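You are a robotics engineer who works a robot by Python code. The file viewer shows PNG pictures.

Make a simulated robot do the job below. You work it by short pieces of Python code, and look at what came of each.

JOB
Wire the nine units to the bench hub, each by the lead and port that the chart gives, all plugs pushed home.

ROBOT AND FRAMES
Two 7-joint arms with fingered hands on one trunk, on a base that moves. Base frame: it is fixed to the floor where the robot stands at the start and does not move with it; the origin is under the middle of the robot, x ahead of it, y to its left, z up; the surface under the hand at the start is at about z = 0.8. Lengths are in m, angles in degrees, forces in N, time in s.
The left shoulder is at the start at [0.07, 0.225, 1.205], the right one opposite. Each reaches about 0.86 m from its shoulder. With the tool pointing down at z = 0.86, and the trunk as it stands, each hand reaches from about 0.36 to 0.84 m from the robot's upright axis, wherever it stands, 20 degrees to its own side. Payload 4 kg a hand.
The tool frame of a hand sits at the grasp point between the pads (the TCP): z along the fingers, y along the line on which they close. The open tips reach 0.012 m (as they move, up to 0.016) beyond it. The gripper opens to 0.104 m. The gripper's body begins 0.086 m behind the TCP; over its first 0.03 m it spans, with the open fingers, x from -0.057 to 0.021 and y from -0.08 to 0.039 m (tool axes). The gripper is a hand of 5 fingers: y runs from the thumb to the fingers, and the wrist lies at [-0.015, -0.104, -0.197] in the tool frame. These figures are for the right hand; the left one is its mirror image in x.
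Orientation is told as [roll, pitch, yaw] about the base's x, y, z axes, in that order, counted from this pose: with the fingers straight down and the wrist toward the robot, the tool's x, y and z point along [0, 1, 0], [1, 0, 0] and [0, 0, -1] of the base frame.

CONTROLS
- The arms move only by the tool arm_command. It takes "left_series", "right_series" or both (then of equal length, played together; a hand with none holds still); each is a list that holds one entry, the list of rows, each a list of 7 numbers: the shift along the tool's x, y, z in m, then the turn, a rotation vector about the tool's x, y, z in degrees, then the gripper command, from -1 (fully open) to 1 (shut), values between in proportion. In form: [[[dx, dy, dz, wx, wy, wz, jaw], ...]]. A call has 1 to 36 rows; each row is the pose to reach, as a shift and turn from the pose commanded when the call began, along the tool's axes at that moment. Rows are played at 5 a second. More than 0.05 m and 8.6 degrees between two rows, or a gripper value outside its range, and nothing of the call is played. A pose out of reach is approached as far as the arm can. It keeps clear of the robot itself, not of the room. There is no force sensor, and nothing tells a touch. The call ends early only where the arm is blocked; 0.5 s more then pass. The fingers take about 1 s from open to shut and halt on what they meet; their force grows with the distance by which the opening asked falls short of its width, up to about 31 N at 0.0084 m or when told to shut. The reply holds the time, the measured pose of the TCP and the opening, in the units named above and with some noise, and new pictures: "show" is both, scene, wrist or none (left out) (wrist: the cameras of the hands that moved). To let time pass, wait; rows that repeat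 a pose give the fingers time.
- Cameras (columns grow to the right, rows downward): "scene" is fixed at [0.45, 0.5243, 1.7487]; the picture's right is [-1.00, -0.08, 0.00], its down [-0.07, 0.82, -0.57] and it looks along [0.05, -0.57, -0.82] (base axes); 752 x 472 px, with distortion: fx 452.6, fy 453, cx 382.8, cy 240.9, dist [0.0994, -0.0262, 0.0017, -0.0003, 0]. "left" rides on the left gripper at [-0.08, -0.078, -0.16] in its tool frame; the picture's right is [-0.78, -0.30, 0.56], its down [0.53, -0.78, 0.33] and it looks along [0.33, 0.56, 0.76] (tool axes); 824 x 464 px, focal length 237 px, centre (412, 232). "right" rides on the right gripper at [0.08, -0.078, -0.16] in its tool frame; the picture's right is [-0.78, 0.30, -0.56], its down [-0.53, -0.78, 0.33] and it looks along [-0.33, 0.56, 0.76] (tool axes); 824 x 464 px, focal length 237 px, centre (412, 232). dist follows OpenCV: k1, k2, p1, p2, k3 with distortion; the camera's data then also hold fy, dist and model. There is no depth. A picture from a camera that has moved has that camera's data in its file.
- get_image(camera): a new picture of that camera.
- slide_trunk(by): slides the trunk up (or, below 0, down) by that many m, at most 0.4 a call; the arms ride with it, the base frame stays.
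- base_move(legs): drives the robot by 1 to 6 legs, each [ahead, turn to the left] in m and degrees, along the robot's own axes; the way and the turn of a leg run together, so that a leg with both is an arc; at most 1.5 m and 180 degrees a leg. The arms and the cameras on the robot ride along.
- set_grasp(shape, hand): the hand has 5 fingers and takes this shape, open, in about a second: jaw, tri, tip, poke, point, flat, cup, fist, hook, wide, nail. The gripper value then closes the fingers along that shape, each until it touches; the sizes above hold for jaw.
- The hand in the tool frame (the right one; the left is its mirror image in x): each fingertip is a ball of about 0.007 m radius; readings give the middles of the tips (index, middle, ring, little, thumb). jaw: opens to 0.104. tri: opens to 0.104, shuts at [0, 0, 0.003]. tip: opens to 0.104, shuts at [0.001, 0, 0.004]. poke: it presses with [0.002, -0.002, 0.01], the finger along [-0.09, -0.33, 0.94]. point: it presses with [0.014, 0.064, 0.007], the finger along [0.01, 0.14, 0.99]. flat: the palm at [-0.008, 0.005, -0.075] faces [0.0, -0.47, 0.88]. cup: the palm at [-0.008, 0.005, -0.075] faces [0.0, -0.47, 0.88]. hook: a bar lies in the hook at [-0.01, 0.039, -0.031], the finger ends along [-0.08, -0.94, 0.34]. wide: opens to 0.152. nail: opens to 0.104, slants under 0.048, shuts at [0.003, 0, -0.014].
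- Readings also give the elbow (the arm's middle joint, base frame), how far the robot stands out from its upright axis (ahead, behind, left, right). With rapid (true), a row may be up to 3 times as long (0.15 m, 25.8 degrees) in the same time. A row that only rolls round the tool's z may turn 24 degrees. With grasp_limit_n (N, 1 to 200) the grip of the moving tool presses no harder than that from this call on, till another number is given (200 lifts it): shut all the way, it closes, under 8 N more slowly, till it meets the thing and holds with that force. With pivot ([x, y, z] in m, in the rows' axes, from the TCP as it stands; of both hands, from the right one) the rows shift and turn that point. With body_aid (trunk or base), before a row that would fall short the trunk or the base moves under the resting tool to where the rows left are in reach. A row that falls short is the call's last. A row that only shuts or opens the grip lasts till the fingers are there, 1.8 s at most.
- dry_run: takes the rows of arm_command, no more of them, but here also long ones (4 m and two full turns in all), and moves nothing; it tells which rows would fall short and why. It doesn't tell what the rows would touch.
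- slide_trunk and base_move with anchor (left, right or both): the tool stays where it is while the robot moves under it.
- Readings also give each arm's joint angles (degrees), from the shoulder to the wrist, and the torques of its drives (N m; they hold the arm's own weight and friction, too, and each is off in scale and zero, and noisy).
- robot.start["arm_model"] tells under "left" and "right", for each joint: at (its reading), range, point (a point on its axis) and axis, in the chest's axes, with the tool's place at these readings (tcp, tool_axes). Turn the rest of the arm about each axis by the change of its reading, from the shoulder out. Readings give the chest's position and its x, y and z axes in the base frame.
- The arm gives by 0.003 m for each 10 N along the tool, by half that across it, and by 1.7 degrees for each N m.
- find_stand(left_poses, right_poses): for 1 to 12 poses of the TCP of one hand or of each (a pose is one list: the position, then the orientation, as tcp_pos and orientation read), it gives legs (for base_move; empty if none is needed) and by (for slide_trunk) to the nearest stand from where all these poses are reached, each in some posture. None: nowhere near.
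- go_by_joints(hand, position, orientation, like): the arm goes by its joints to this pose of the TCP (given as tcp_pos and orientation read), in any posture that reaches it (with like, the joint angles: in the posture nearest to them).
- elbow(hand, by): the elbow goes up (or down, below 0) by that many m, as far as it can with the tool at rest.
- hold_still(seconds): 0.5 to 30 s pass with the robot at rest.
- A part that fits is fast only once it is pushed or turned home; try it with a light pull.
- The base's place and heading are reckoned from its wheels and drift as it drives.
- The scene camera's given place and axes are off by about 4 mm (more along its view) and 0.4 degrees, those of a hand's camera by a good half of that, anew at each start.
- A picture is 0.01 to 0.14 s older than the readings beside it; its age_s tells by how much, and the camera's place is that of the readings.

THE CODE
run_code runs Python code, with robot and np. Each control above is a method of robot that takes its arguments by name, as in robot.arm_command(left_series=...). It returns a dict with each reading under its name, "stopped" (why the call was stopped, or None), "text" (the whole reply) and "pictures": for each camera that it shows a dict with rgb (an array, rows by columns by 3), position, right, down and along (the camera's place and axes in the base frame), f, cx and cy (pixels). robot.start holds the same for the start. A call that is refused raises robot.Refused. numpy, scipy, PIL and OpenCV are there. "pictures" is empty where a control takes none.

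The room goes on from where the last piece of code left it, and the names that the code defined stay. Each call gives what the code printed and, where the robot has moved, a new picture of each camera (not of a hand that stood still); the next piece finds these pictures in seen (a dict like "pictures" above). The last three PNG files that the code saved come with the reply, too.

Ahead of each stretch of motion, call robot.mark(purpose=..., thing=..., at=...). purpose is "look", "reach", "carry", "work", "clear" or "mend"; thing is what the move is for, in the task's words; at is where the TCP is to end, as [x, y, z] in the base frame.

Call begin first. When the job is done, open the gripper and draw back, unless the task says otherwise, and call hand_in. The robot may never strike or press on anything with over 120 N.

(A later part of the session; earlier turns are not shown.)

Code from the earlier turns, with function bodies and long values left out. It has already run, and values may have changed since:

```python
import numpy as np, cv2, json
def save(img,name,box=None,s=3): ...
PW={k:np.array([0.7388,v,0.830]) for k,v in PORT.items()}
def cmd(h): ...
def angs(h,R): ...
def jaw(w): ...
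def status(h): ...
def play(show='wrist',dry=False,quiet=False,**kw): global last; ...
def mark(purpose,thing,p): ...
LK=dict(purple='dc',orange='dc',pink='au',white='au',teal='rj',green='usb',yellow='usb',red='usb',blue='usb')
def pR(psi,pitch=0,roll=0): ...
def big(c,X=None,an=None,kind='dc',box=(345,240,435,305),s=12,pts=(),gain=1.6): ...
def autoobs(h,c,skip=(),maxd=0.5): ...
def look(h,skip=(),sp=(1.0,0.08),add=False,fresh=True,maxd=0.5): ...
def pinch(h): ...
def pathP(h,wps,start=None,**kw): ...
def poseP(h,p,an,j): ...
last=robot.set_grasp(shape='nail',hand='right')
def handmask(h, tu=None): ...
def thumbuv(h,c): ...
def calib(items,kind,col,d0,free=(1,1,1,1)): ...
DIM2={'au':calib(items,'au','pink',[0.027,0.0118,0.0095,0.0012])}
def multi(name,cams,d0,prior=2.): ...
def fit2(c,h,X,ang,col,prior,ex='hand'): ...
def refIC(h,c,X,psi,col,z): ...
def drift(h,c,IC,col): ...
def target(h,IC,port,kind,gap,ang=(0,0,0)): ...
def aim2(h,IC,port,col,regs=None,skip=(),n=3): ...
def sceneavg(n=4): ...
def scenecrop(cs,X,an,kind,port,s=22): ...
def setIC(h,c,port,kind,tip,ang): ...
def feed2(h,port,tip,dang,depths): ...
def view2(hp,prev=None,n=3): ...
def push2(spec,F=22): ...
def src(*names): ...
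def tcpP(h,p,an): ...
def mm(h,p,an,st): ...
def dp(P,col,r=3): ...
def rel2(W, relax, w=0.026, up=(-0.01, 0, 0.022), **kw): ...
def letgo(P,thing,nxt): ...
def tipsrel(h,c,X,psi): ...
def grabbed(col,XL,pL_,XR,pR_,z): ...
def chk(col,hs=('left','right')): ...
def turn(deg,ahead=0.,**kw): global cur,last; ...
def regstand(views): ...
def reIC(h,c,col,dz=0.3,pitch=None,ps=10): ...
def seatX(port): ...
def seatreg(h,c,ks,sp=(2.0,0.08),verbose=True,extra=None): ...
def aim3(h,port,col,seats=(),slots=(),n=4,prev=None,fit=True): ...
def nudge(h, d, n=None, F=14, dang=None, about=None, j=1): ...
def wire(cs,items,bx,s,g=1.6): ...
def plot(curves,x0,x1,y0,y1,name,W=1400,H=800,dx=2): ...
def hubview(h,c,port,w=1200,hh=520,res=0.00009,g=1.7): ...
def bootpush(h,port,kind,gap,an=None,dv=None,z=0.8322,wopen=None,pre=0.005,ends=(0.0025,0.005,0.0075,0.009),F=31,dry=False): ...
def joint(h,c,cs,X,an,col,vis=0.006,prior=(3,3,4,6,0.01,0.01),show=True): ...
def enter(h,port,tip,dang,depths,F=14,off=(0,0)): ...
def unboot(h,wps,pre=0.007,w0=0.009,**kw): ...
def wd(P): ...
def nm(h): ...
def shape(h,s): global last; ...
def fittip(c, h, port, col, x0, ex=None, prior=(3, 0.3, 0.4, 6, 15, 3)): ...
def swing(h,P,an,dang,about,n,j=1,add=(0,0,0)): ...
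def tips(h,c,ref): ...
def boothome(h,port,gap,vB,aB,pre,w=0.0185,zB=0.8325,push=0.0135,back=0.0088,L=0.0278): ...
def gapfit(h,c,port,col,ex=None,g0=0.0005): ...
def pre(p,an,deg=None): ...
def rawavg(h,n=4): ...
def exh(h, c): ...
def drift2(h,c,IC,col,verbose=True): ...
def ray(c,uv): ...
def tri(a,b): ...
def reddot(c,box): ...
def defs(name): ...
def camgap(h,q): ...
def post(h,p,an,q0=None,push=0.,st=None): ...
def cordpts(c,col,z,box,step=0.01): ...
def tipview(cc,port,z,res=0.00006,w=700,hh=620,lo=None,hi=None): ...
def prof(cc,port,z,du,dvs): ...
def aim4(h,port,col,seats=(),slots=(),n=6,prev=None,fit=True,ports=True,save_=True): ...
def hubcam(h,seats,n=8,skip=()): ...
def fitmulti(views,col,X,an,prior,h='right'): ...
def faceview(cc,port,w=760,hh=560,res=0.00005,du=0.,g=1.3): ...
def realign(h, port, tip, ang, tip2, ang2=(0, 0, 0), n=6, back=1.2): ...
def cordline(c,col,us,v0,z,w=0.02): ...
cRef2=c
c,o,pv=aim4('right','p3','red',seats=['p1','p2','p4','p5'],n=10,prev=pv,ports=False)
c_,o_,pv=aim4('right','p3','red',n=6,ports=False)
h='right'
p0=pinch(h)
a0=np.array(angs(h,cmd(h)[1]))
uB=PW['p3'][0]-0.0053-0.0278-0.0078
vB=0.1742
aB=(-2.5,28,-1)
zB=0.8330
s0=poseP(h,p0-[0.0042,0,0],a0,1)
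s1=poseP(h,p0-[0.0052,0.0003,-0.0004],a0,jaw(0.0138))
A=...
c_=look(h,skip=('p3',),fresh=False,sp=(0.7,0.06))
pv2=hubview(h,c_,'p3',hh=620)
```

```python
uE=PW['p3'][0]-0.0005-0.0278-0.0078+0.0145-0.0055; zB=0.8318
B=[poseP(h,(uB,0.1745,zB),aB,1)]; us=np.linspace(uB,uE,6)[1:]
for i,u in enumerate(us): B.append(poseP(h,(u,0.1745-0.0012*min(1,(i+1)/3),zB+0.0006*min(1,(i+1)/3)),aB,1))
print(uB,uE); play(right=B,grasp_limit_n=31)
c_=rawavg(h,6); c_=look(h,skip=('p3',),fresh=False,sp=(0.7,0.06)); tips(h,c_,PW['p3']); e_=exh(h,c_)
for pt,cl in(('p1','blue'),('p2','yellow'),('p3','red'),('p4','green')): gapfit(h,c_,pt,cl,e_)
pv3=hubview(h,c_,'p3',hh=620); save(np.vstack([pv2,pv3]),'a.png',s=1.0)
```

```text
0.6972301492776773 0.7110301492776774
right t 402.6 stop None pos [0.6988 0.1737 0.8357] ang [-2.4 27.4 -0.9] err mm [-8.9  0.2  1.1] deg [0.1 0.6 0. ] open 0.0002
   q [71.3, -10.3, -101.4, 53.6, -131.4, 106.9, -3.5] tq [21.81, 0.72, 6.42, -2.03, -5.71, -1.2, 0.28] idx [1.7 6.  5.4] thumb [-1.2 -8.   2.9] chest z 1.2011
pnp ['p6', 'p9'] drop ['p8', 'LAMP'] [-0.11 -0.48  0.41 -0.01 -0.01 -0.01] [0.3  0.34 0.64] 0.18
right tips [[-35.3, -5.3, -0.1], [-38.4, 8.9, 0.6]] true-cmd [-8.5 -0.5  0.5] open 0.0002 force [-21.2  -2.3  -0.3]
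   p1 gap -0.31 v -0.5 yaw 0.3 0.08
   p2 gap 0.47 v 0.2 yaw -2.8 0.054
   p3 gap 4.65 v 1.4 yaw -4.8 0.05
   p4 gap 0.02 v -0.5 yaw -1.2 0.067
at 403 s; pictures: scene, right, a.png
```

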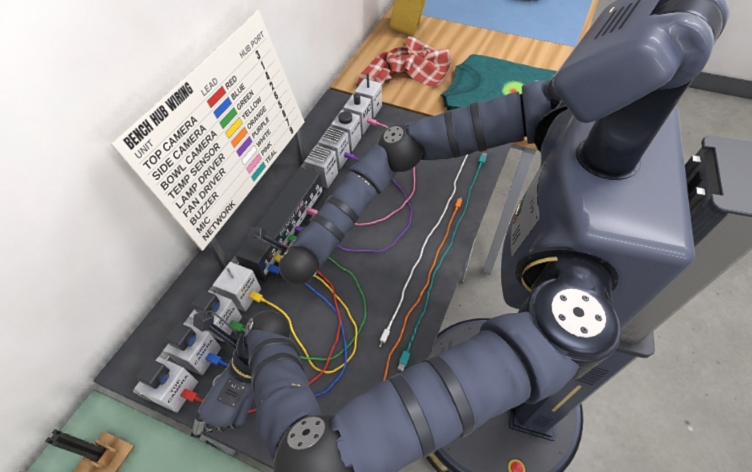

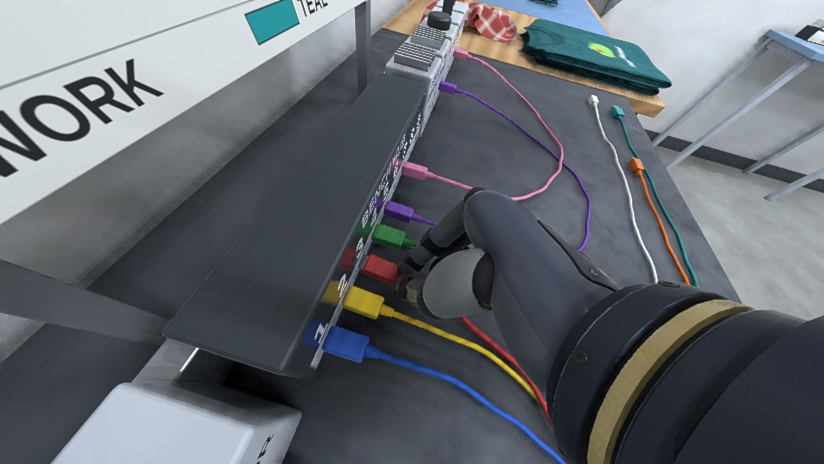

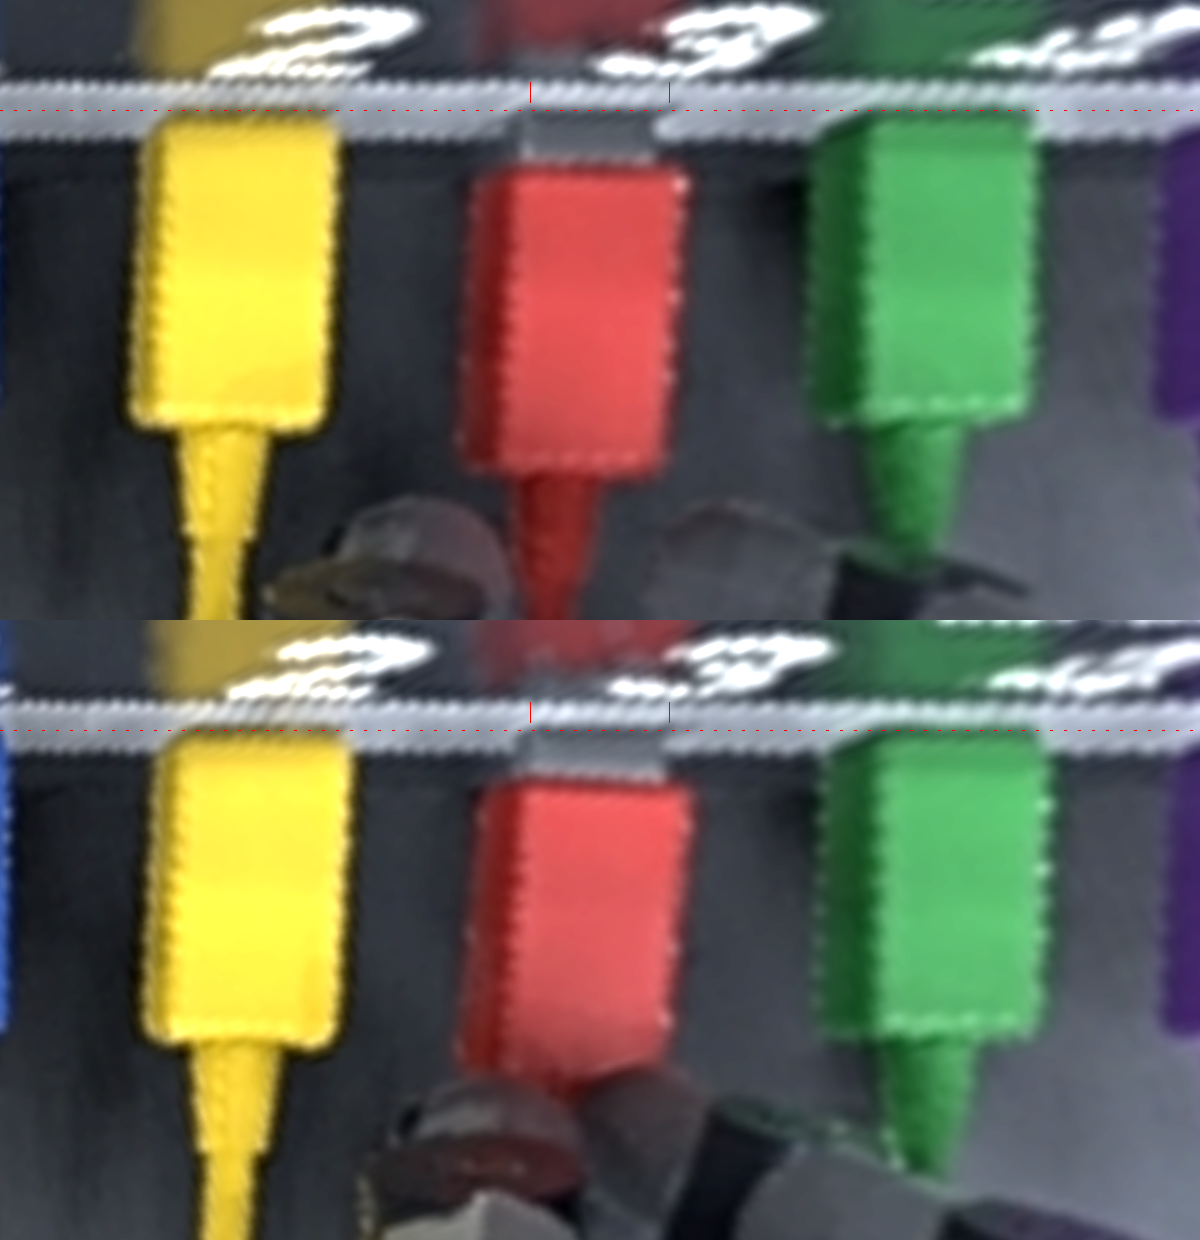

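```python
p0=pinch(h); print(p0)
S=[poseP(h,p0+np.array(d)*1e-3,aB,1) for d in([-4,-1.0,0],[-5,-2.6,0],[-4,-3.4,0],[-2,-3.4,0],[0,-3.2,0])]
play(right=S,grasp_limit_n=31)
def chk(port,cols,prev=None,hh=620,h='right'):
    c_=rawavg(h,6); c_=look(h,skip=(port,),fresh=False,sp=(0.7,0.06)); tips(h,c_,PW[port]); e_=exh(h,c_)
    for pt,cl in cols: gapfit(h,c_,pt,cl,e_)
    pv_=hubview(h,c_,port,hh=hh); save(pv_ if prev is None else np.vstack([prev,pv_]),'a.png',s=1.0); return c_,pv_
U4=(('p1','blue'),('p2','yellow'),('p3','red'),('p4','green'))
c_,pv4=chk('p3',U4,pv3)
```

```text
[0.71103015 0.1733     0.8324    ]
right t 403.8 stop None pos [0.6998 0.1718 0.8373] ang [-2.2 27.5 -0.8] err mm [-7.8  1.5  2.7] deg [0.2 0.5 0.2] open 0.0002
   q [70.7, -9.4, -100.1, 54.7, -133.0, 107.5, -3.8] tq [21.93, 1.59, 6.59, -1.97, -5.36, -0.85, 0.28] idx [2.3 5.3 4.1] thumb [-1.7 -8.6  2.8] chest z 1.2019
pnp ['p6', 'p9', 'LAMP'] drop ['p8'] [-0.44 -0.8   1.11 -0.04 -0.04 -0.01] [0.31 0.34 0.65] 0.26
right tips [[-34.7, -6.9, 3.6], [-38.3, 7.2, 2.7]] true-cmd [-7.9  0.4  2.8] open 0.0002 force [-19.8  -0.9  -0.6]
   p1 gap -0.48 v 0.1 yaw 0.1 0.073
   p2 gap 0.38 v 0.6 yaw -2.6 0.062
   p3 gap 4.03 v 0.2 yaw -1.1 0.052
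   p4 gap -0.04 v -0.4 yaw -0.8 0.063
at 404 s; pictures: scene, right, a.png
```

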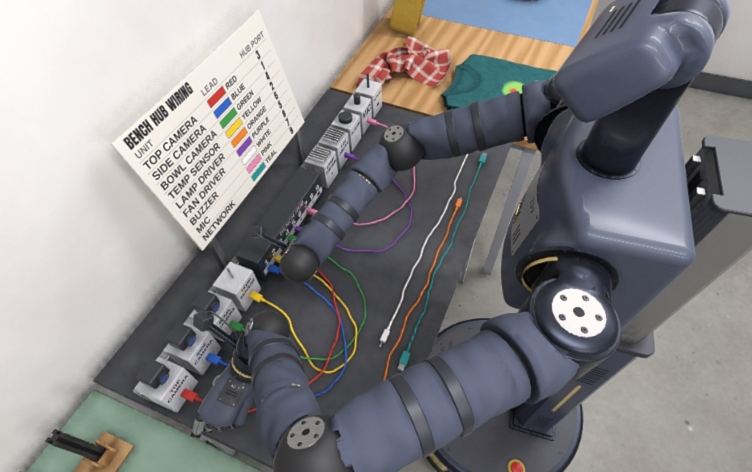

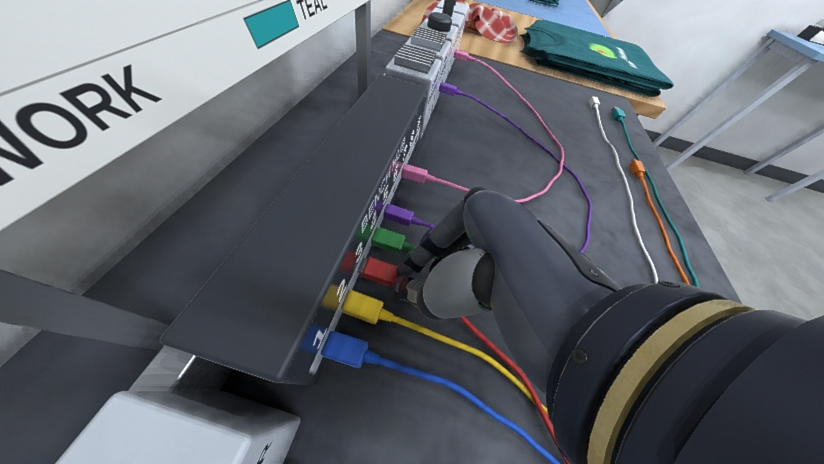

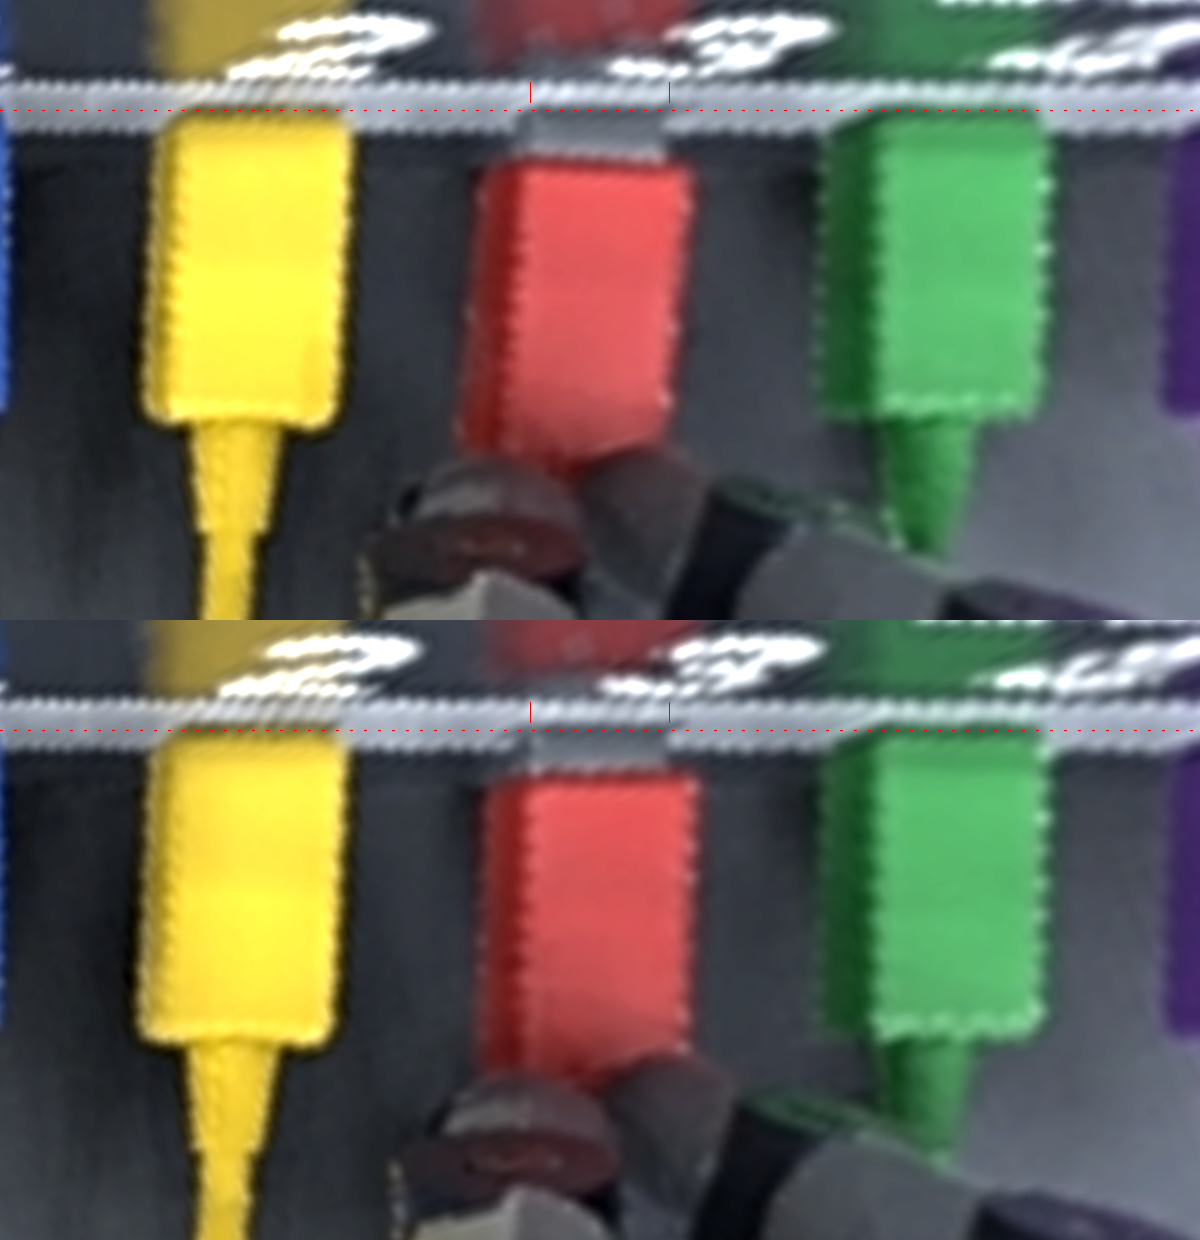

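```python
e_=exh(h,c_)
for pt,cl,g0 in(('p1','blue',0),('p2','yellow',0.0005),('p3','red',0.004),('p4','green',0)):
    X0=PW[pt]-[g0+0.0139,0,0]
    X_,an_,sd,rms=fit2(c_,h,X0,(0,0,0),cl,[3,2,0.3,4,10,0.01],ex=e_); print(pt,np.round((X_-PW[pt])*1e3,1),np.round(an_,1),np.round(sd,1),round(rms,3))
im=big(c_,box=(315,225,435,320),s=10); save(im,'a.png',s=1)
print(c_['position'] if 'position' in c_ else c_.keys())
```

```text
p1 [-13.3   0.   -0.6] [-0.  -1.3 -0. ] [0.1 0.  0.3 0.2 1.2 0. ] 0.072
p2 [-14.4   0.9   1.1] [-1.8  3.3  0. ] [0.1 0.1 0.3 0.3 1.  0. ] 0.061
p3 [-17.9   0.7   0.9] [1.4 6.7 0. ] [0.1 0.2 0.4 0.5 1.1 0. ] 0.047
p4 [-13.8  -0.3   0.1] [0.7 2.5 0. ] [0.1 0.2 0.3 0.5 0.9 0. ] 0.062
[0.69961525 0.25189592 1.01579708]
at 404 s; pictures: a.png
```

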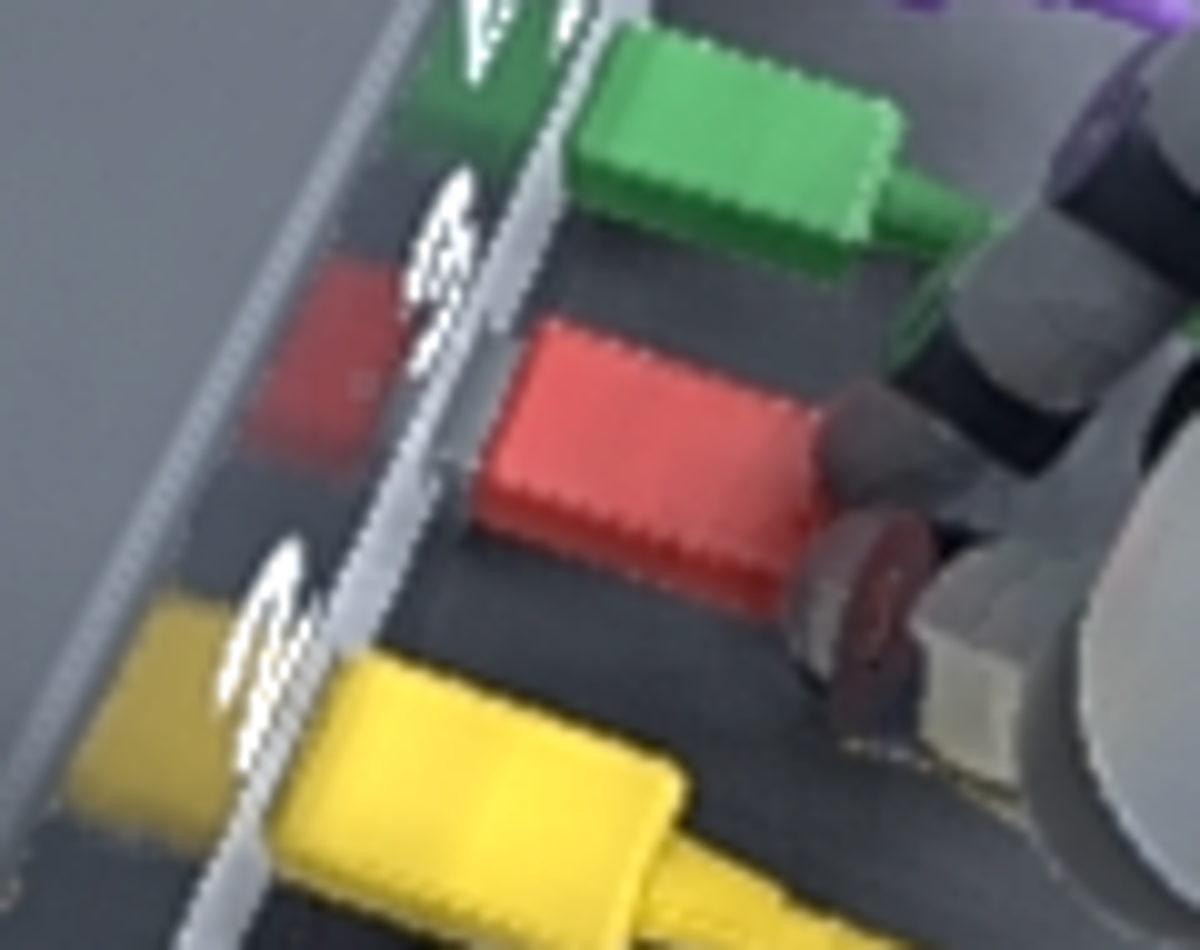

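```python
p0=pinch(h)
S=[poseP(h,p0+np.array(d)*1e-3,aB,1) for d in([-1.5,0,-1.2],[-1,0.2,-2.4],[0.5,0.3,-2.8],[1.5,0.3,-2.8])]
play(right=S,grasp_limit_n=31)
c_,pv5=chk('p3',U4,pv4)
```

```text
right t 404.8 stop None pos [0.6989 0.1718 0.8348] ang [-2.3 27.6 -0.9] err mm [-10.2   1.2   3. ] deg [0.1 0.4 0.1] open 0.0002
   q [70.5, -9.7, -100.3, 53.9, -133.1, 107.1, -4.0] tq [22.21, 1.9, 6.27, -2.65, -5.87, -1.49, 0.31] idx [2.3 5.3 4.1] thumb [-1.7 -8.6  2.8] chest z 1.2019
pnp ['p6', 'p9', 'LAMP'] drop ['p8'] [-1.37  0.41 -0.88  0.04 -0.03 -0.02] [0.31 0.34 0.63] 0.19
right tips [[-34.5, -5.7, 1.6], [-38.1, 8.4, 0.7]] true-cmd [-9.3  1.3  3.6] open 0.0002 force [-23.7  -1.8   1.5]
   p1 gap -0.17 v 1.3 yaw 0.5 0.073
   p2 gap 0.64 v 1.7 yaw -2.6 0.063
   p3 gap 4.32 v 1.8 yaw -2.5 0.056
   p4 gap 0.27 v 0.8 yaw -0.8 0.066
at 405 s; pictures: scene, a.png
```

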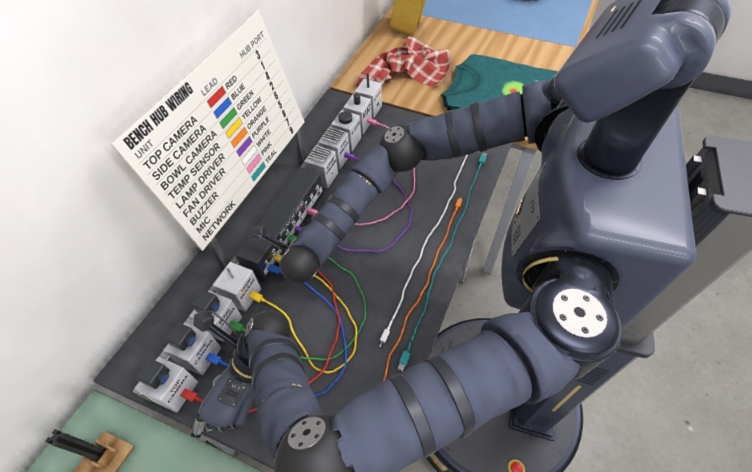

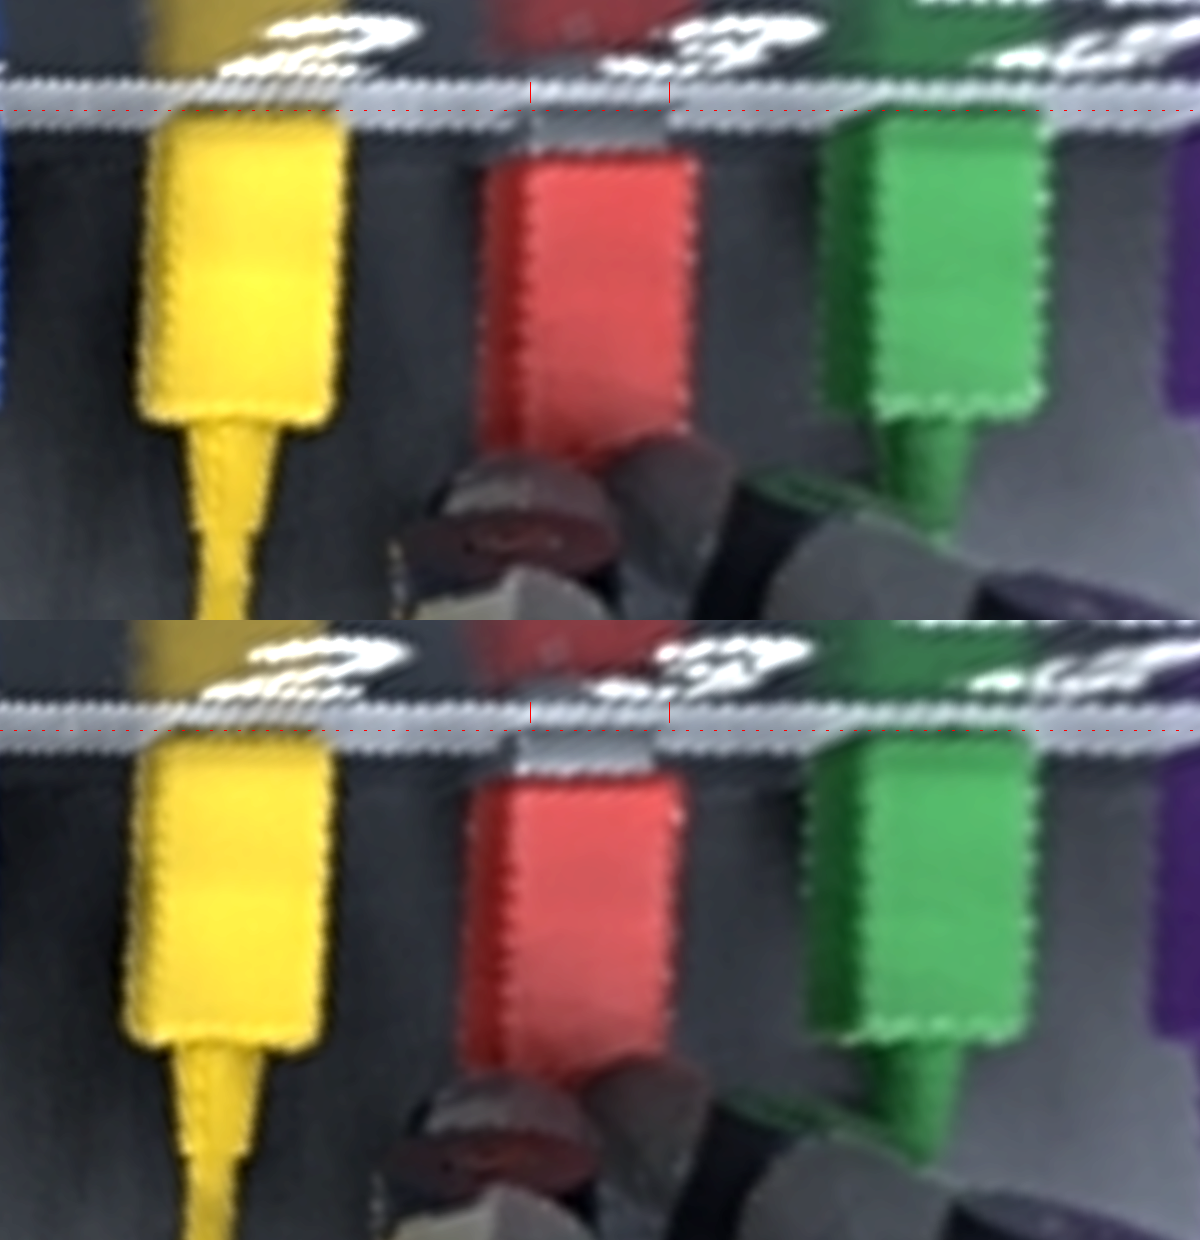

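```python
def posefit(c_,h,lst,pr=[3,2,0.3,4,10,0.01]):
    e_=exh(h,c_)
    for pt,cl,g0 in lst:
        X0=PW[pt]-[g0+DIM2[LK[cl]][0]/2,0,0]
        X_,an_,sd,rms=fit2(c_,h,X0,(0,0,0),cl,pr,ex=e_); print(pt,np.round((X_-X0)*1e3,1),np.round(an_,1),np.round(sd,1),round(rms,3))
c_=rawavg(h,10); c_=seatreg(h,c_,('p1','p4'),sp=(1.5,0.06),verbose=False,extra={k:v for k,v in autoobs(h,c_,skip=('p3',)).items() if k in PW})
tips(h,c_,PW['p3']); posefit(c_,h,(('p1','blue',0),('p2','yellow',0.0005),('p3','red',0.004),('p4','green',0)))
im=big(c_,box=(315,225,435,320),s=10); save(im,'a.png',s=1)
import linecache,re
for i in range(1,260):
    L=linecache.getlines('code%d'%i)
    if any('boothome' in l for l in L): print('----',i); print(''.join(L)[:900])
```

```text
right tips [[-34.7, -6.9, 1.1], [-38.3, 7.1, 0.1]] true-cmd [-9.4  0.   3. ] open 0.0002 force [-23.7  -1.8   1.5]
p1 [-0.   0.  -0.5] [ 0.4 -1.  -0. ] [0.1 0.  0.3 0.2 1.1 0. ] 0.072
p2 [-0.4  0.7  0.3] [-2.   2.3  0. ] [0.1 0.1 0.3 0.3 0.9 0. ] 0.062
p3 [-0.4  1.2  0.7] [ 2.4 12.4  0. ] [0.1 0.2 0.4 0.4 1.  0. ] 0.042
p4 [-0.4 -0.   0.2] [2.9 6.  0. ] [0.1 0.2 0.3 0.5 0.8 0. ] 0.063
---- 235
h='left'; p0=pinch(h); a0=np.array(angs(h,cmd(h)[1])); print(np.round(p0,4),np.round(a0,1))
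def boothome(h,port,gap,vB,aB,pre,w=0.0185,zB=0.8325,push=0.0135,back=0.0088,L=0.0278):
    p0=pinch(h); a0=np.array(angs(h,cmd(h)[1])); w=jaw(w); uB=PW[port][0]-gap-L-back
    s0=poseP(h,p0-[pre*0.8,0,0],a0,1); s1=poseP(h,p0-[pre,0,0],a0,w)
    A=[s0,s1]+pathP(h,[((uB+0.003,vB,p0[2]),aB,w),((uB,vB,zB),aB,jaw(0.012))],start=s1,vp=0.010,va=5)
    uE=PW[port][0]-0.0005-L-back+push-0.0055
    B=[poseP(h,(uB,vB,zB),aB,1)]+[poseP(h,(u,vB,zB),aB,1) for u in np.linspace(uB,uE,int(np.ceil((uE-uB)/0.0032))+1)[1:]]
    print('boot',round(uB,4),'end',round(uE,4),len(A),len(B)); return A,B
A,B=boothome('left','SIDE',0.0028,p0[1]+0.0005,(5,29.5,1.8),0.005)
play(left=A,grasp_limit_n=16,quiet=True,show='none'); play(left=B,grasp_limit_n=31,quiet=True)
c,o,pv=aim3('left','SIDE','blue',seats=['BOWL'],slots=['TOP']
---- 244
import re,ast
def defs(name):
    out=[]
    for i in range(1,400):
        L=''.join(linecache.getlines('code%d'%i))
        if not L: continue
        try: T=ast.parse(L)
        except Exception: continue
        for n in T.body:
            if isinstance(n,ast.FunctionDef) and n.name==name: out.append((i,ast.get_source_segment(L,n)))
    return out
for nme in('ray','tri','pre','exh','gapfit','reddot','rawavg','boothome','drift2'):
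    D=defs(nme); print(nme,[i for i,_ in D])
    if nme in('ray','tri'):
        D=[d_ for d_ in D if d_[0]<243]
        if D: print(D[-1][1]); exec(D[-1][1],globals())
at 405 s; pictures: a.png
```

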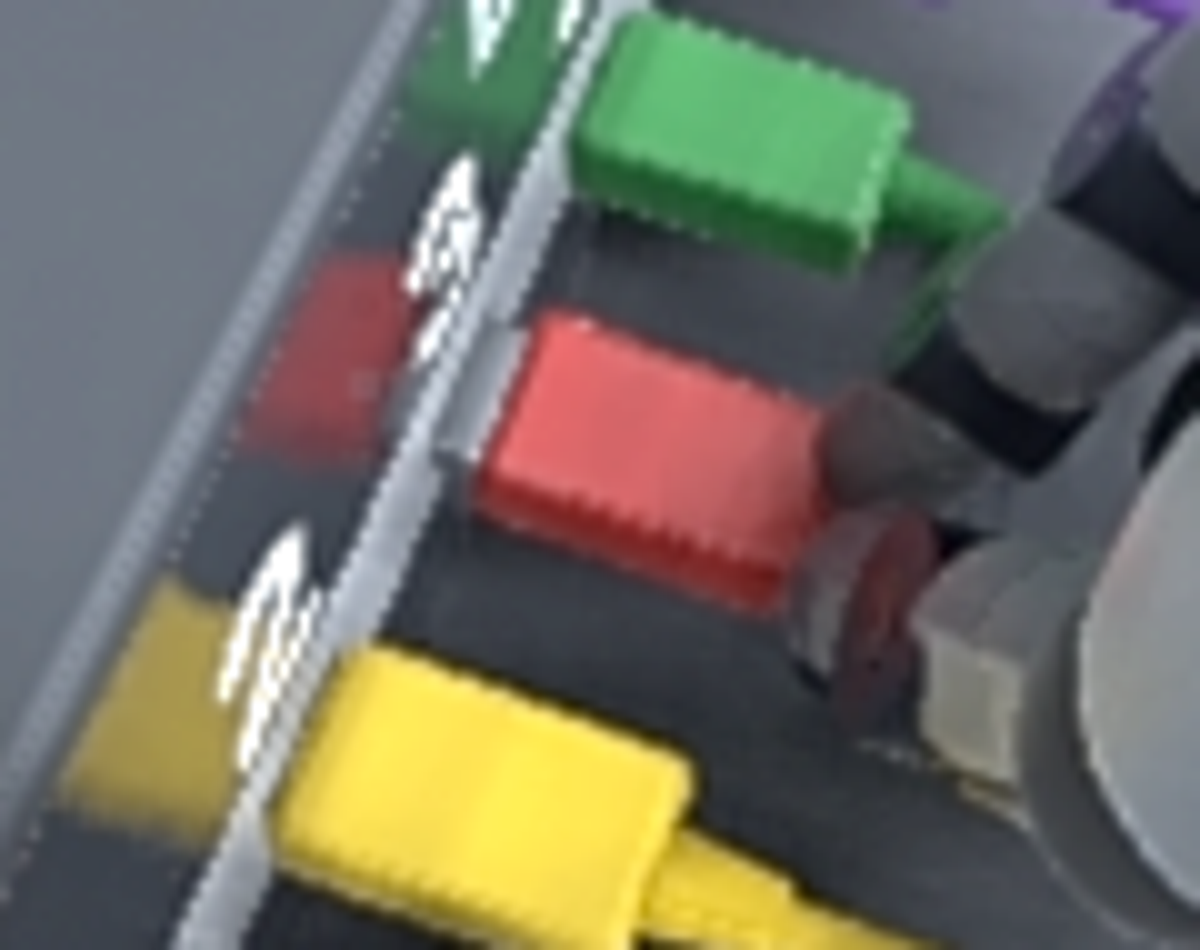

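```python
print(pR(0,10,0)[:,0]); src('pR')
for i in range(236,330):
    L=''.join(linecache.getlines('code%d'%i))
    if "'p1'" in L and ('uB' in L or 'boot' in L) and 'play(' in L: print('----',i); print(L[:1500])
print(last['right_fingertips'])
```

```text
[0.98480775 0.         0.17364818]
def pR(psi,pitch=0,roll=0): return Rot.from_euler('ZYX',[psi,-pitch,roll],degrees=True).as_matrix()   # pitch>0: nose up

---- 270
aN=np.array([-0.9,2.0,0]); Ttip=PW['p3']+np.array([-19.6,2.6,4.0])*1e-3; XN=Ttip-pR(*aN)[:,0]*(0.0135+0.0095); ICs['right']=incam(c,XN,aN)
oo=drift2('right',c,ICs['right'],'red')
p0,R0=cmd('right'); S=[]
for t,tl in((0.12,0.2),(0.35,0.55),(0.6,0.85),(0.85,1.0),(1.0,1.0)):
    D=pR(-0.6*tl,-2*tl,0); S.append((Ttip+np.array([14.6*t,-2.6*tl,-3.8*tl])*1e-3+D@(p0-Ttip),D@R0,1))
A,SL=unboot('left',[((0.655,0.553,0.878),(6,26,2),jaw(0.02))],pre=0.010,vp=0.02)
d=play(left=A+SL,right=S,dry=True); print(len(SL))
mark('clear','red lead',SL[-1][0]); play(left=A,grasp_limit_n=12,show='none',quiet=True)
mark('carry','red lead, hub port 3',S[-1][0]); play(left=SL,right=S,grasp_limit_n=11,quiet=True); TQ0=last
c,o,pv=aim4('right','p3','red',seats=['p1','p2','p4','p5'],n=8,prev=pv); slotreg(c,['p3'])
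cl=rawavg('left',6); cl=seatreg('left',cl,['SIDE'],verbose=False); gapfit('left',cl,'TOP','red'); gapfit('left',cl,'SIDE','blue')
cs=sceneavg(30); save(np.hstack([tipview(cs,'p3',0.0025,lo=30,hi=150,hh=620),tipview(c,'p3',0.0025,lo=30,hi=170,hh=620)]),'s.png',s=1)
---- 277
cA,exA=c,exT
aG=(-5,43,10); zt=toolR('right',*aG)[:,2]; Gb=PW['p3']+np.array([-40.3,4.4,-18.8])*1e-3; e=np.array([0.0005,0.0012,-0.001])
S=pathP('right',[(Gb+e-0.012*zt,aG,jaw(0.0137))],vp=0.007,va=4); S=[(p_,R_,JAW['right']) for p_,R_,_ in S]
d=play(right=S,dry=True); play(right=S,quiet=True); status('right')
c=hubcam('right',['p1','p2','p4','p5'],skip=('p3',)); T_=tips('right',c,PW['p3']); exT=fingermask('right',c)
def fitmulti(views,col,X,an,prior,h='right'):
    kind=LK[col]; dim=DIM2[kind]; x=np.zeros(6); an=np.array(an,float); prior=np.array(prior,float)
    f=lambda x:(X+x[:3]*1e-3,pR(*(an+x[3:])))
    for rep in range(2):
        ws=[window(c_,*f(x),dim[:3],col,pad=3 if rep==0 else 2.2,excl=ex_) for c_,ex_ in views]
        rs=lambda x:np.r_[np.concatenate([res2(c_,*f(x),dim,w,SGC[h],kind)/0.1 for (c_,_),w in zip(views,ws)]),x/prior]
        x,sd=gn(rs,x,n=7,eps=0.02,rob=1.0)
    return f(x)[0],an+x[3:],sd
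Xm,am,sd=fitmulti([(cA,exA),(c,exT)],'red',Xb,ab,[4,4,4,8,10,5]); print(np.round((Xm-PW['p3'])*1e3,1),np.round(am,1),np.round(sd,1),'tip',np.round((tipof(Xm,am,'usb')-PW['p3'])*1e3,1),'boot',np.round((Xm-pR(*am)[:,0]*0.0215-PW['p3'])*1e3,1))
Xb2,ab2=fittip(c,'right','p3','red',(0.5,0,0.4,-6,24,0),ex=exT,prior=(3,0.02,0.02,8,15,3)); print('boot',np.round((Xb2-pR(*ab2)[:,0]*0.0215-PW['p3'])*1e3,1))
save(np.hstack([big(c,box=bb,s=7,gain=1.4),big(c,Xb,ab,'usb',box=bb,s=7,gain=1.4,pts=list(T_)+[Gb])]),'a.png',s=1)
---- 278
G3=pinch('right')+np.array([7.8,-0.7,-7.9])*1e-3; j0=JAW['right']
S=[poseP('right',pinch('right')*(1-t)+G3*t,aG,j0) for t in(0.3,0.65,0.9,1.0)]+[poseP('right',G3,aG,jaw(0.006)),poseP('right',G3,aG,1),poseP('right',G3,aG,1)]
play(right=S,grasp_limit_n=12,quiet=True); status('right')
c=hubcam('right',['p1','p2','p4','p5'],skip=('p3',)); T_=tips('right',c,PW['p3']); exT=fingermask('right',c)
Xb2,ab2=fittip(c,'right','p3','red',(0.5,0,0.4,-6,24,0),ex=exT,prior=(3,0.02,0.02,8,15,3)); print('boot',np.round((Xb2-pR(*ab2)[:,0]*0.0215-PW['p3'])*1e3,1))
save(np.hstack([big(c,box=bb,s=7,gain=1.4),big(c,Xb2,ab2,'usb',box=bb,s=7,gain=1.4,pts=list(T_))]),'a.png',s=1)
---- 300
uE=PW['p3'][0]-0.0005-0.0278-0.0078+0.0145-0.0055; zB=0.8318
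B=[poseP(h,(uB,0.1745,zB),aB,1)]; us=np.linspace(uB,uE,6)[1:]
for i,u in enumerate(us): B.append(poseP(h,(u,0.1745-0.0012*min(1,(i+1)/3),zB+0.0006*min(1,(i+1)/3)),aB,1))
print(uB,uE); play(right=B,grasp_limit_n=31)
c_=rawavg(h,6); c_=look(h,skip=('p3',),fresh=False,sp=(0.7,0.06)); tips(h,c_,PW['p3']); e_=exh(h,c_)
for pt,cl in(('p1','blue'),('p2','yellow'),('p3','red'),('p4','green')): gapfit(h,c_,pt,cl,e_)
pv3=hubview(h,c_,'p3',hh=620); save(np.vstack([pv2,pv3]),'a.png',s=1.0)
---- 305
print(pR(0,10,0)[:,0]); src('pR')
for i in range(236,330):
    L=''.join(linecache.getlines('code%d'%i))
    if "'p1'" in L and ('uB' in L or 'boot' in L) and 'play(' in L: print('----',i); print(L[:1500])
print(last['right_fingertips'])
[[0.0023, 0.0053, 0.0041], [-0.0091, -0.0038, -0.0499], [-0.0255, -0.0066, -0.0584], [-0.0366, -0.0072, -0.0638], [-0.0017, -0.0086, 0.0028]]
at 405 s; pictures: none, as the robot has not moved
```

```python
p0=pinch(h); print(p0)
S=[poseP(h,(p0[0]-0.005,0.1712,0.8312),aB,1),poseP(h,(0.7015,0.1724,0.8322),aB,1),poseP(h,(0.7000,0.1730,0.8322),aB,jaw(0.012)),poseP(h,(0.6998,0.1730,0.8300),aB,jaw(0.012)),poseP(h,(0.6998,0.1730,0.8285),aB,jaw(0.012))]
mark('mend','red lead plug at hub port 3',S[-1][0]); play(right=S,grasp_limit_n=16)
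def chk(port,cols,prev=None,hh=620,h='right',seats=('p1','p4'),pf=True,g0=0.004):
    c_=rawavg(h,8); c_=seatreg(h,c_,seats,sp=(1.5,0.06),verbose=False,extra={k:v for k,v in autoobs(h,c_,skip=(port,)).items() if k in PW}); tips(h,c_,PW[port]); e_=exh(h,c_)
    for pt,cl in cols: gapfit(h,c_,pt,cl,e_,g0=g0 if pt==port else 0.0005)
    if pf: posefit(c_,h,[(pt,cl,g0 if pt==port else 0) for pt,cl in cols])
    pv_=hubview(h,c_,port,hh=hh); save(pv_ if prev is None else np.vstack([prev,pv_]),'a.png',s=1.0); return c_,pv_
c_,pv6=chk('p3',U4,pv5)
cs=sceneavg(20); save(tipview(cs,'p3',0.0025,lo=30,hi=150,hh=620),'s.png',s=1)
```

```text
[0.71253015 0.1704     0.8296    ]
right t 406.3 stop None pos [0.6969 0.1715 0.8325] ang [-2.2 27.9 -0.8] err mm [ 0.5 -1.7  1.8] deg [0.2 0.1 0.3] open 0.0113
   q [70.3, -9.4, -100.6, 55.5, -133.4, 107.7, -2.4] tq [16.02, -3.09, 6.97, 1.53, -0.75, 0.49, -0.05] idx [ 1.4 15.1  4.3] thumb [  0.4 -14.8   2.6] chest z 1.2034
right tips [[-38.5, -15.6, -2.5], [-39.0, 14.3, -1.9]] true-cmd [ 0.6 -1.5  0.9] open 0.0113 force [0.3 0.2 0.3]
   p1 gap 0.09 v 0.0 yaw 0.6 0.074
   p2 gap 0.8 v 0.6 yaw -2.1 0.053
   p3 gap 4.43 v 0.5 yaw -1.4 0.06
   p4 gap 0.35 v 0.0 yaw -0.8 0.067
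p1 [ 0.1 -0.1 -0.9] [ 0.6  0.  -0. ] [0.1 0.  0.3 0.2 1.1 0. ] 0.073
p2 [-0.8  0.7  0.3] [-1.8  1.5  0. ] [0.1 0.1 0.3 0.3 0.9 0. ] 0.053
p3 [-0.3  0.5  0.1] [1.7 7.4 0. ] [0.1 0.1 0.3 0.4 0.8 0. ] 0.056
p4 [-0.3  0.1  0. ] [1.  3.2 0. ] [0.1 0.2 0.3 0.5 0.8 0. ] 0.065
at 406 s; pictures: scene, right, a.png, s.png
```

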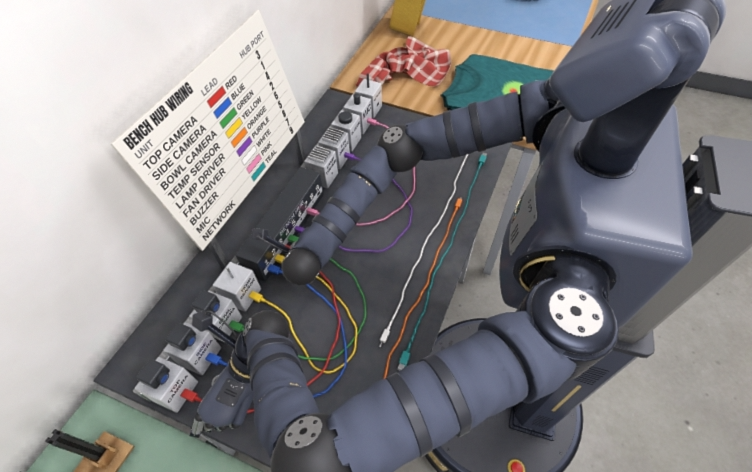

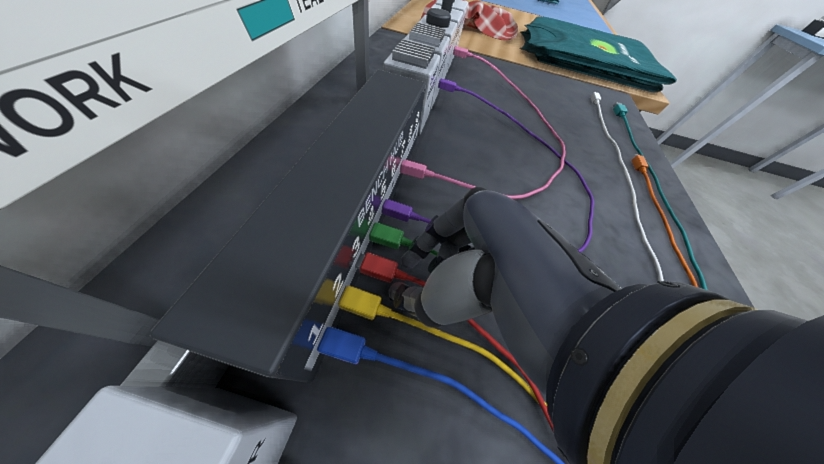

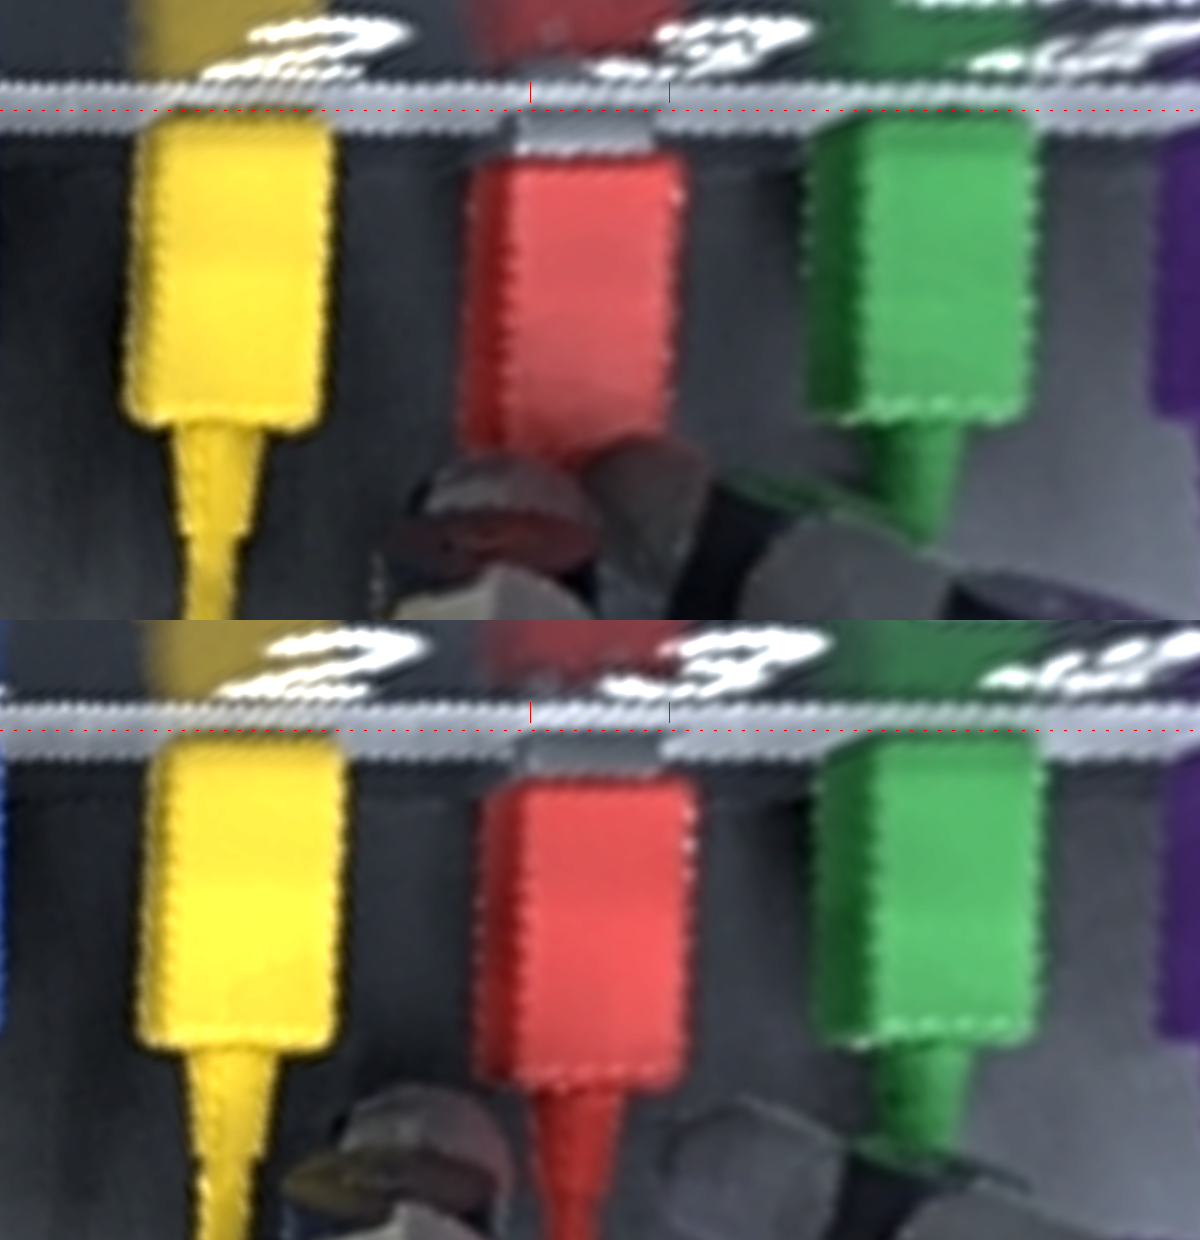

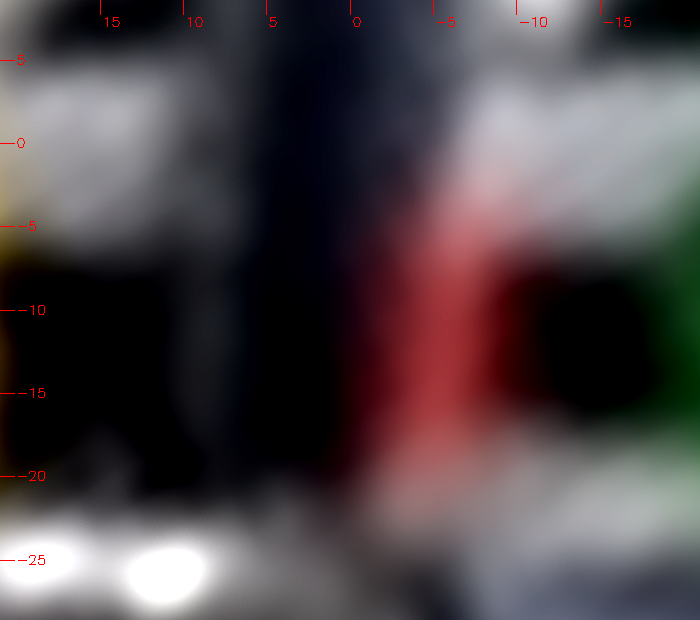

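```python
mark('work','red lead plug at hub port 3',(0.712,0.173,0.831))
play(right=[poseP(h,(0.6998,0.1734,0.8287),aB,1)],grasp_limit_n=31)
if last['right_opening']>0.0012:
    S=[poseP(h,p,aB,1) for p in((0.7015,0.1734,0.8300),(0.7045,0.1732,0.8306),(0.7075,0.1730,0.8306),(0.7100,0.1730,0.8306),(0.7120,0.1730,0.8306))]
    play(right=S,grasp_limit_n=31)
c_,pv7=chk('p3',U4,pv6,g0=0.002)
```

```text
right t 407.6 stop None pos [0.6964 0.1716 0.8326] ang [-2.3 27.9 -0.8] err mm [ 0.  -2.   1.7] deg [0.2 0.1 0.2] open 0.0
   q [70.3, -9.4, -100.6, 55.5, -133.4, 107.8, -2.3] tq [16.48, -3.66, 7.03, 1.17, -1.09, 0.35, -0.04] idx [0.3 8.  5. ] thumb [ 0.1 -5.7  2.9] chest z 1.2035
right tips [[-39.3, -8.4, -3.5], [-39.9, 5.3, -1.9]] true-cmd [ 0.1 -1.8  1. ] open 0.0 force [-1.  -0.4  0. ]
   p1 gap 0.06 v 0.0 yaw 0.5 0.071
   p2 gap 0.82 v 0.6 yaw -2.1 0.055
   p3 gap 4.43 v -0.7 yaw 1.3 0.049
   p4 gap 0.38 v -0.1 yaw -0.8 0.065
p1 [ 0.1 -0.1 -0.7] [ 0.5  0.8 -0. ] [0.1 0.  0.3 0.2 1.1 0. ] 0.071
p2 [-0.9  0.6  0.2] [-1.7  1.4  0. ] [0.1 0.1 0.2 0.3 0.9 0. ] 0.055
p3 [-2.4 -0.5  0.4] [3.3 4.6 0. ] [0.1 0.2 0.3 0.5 1.  0. ] 0.047
p4 [-0.2 -0.   0.1] [3.5 7.1 0. ] [0.1 0.2 0.3 0.5 0.8 0. ] 0.062
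at 408 s; pictures: scene, right, a.png
```

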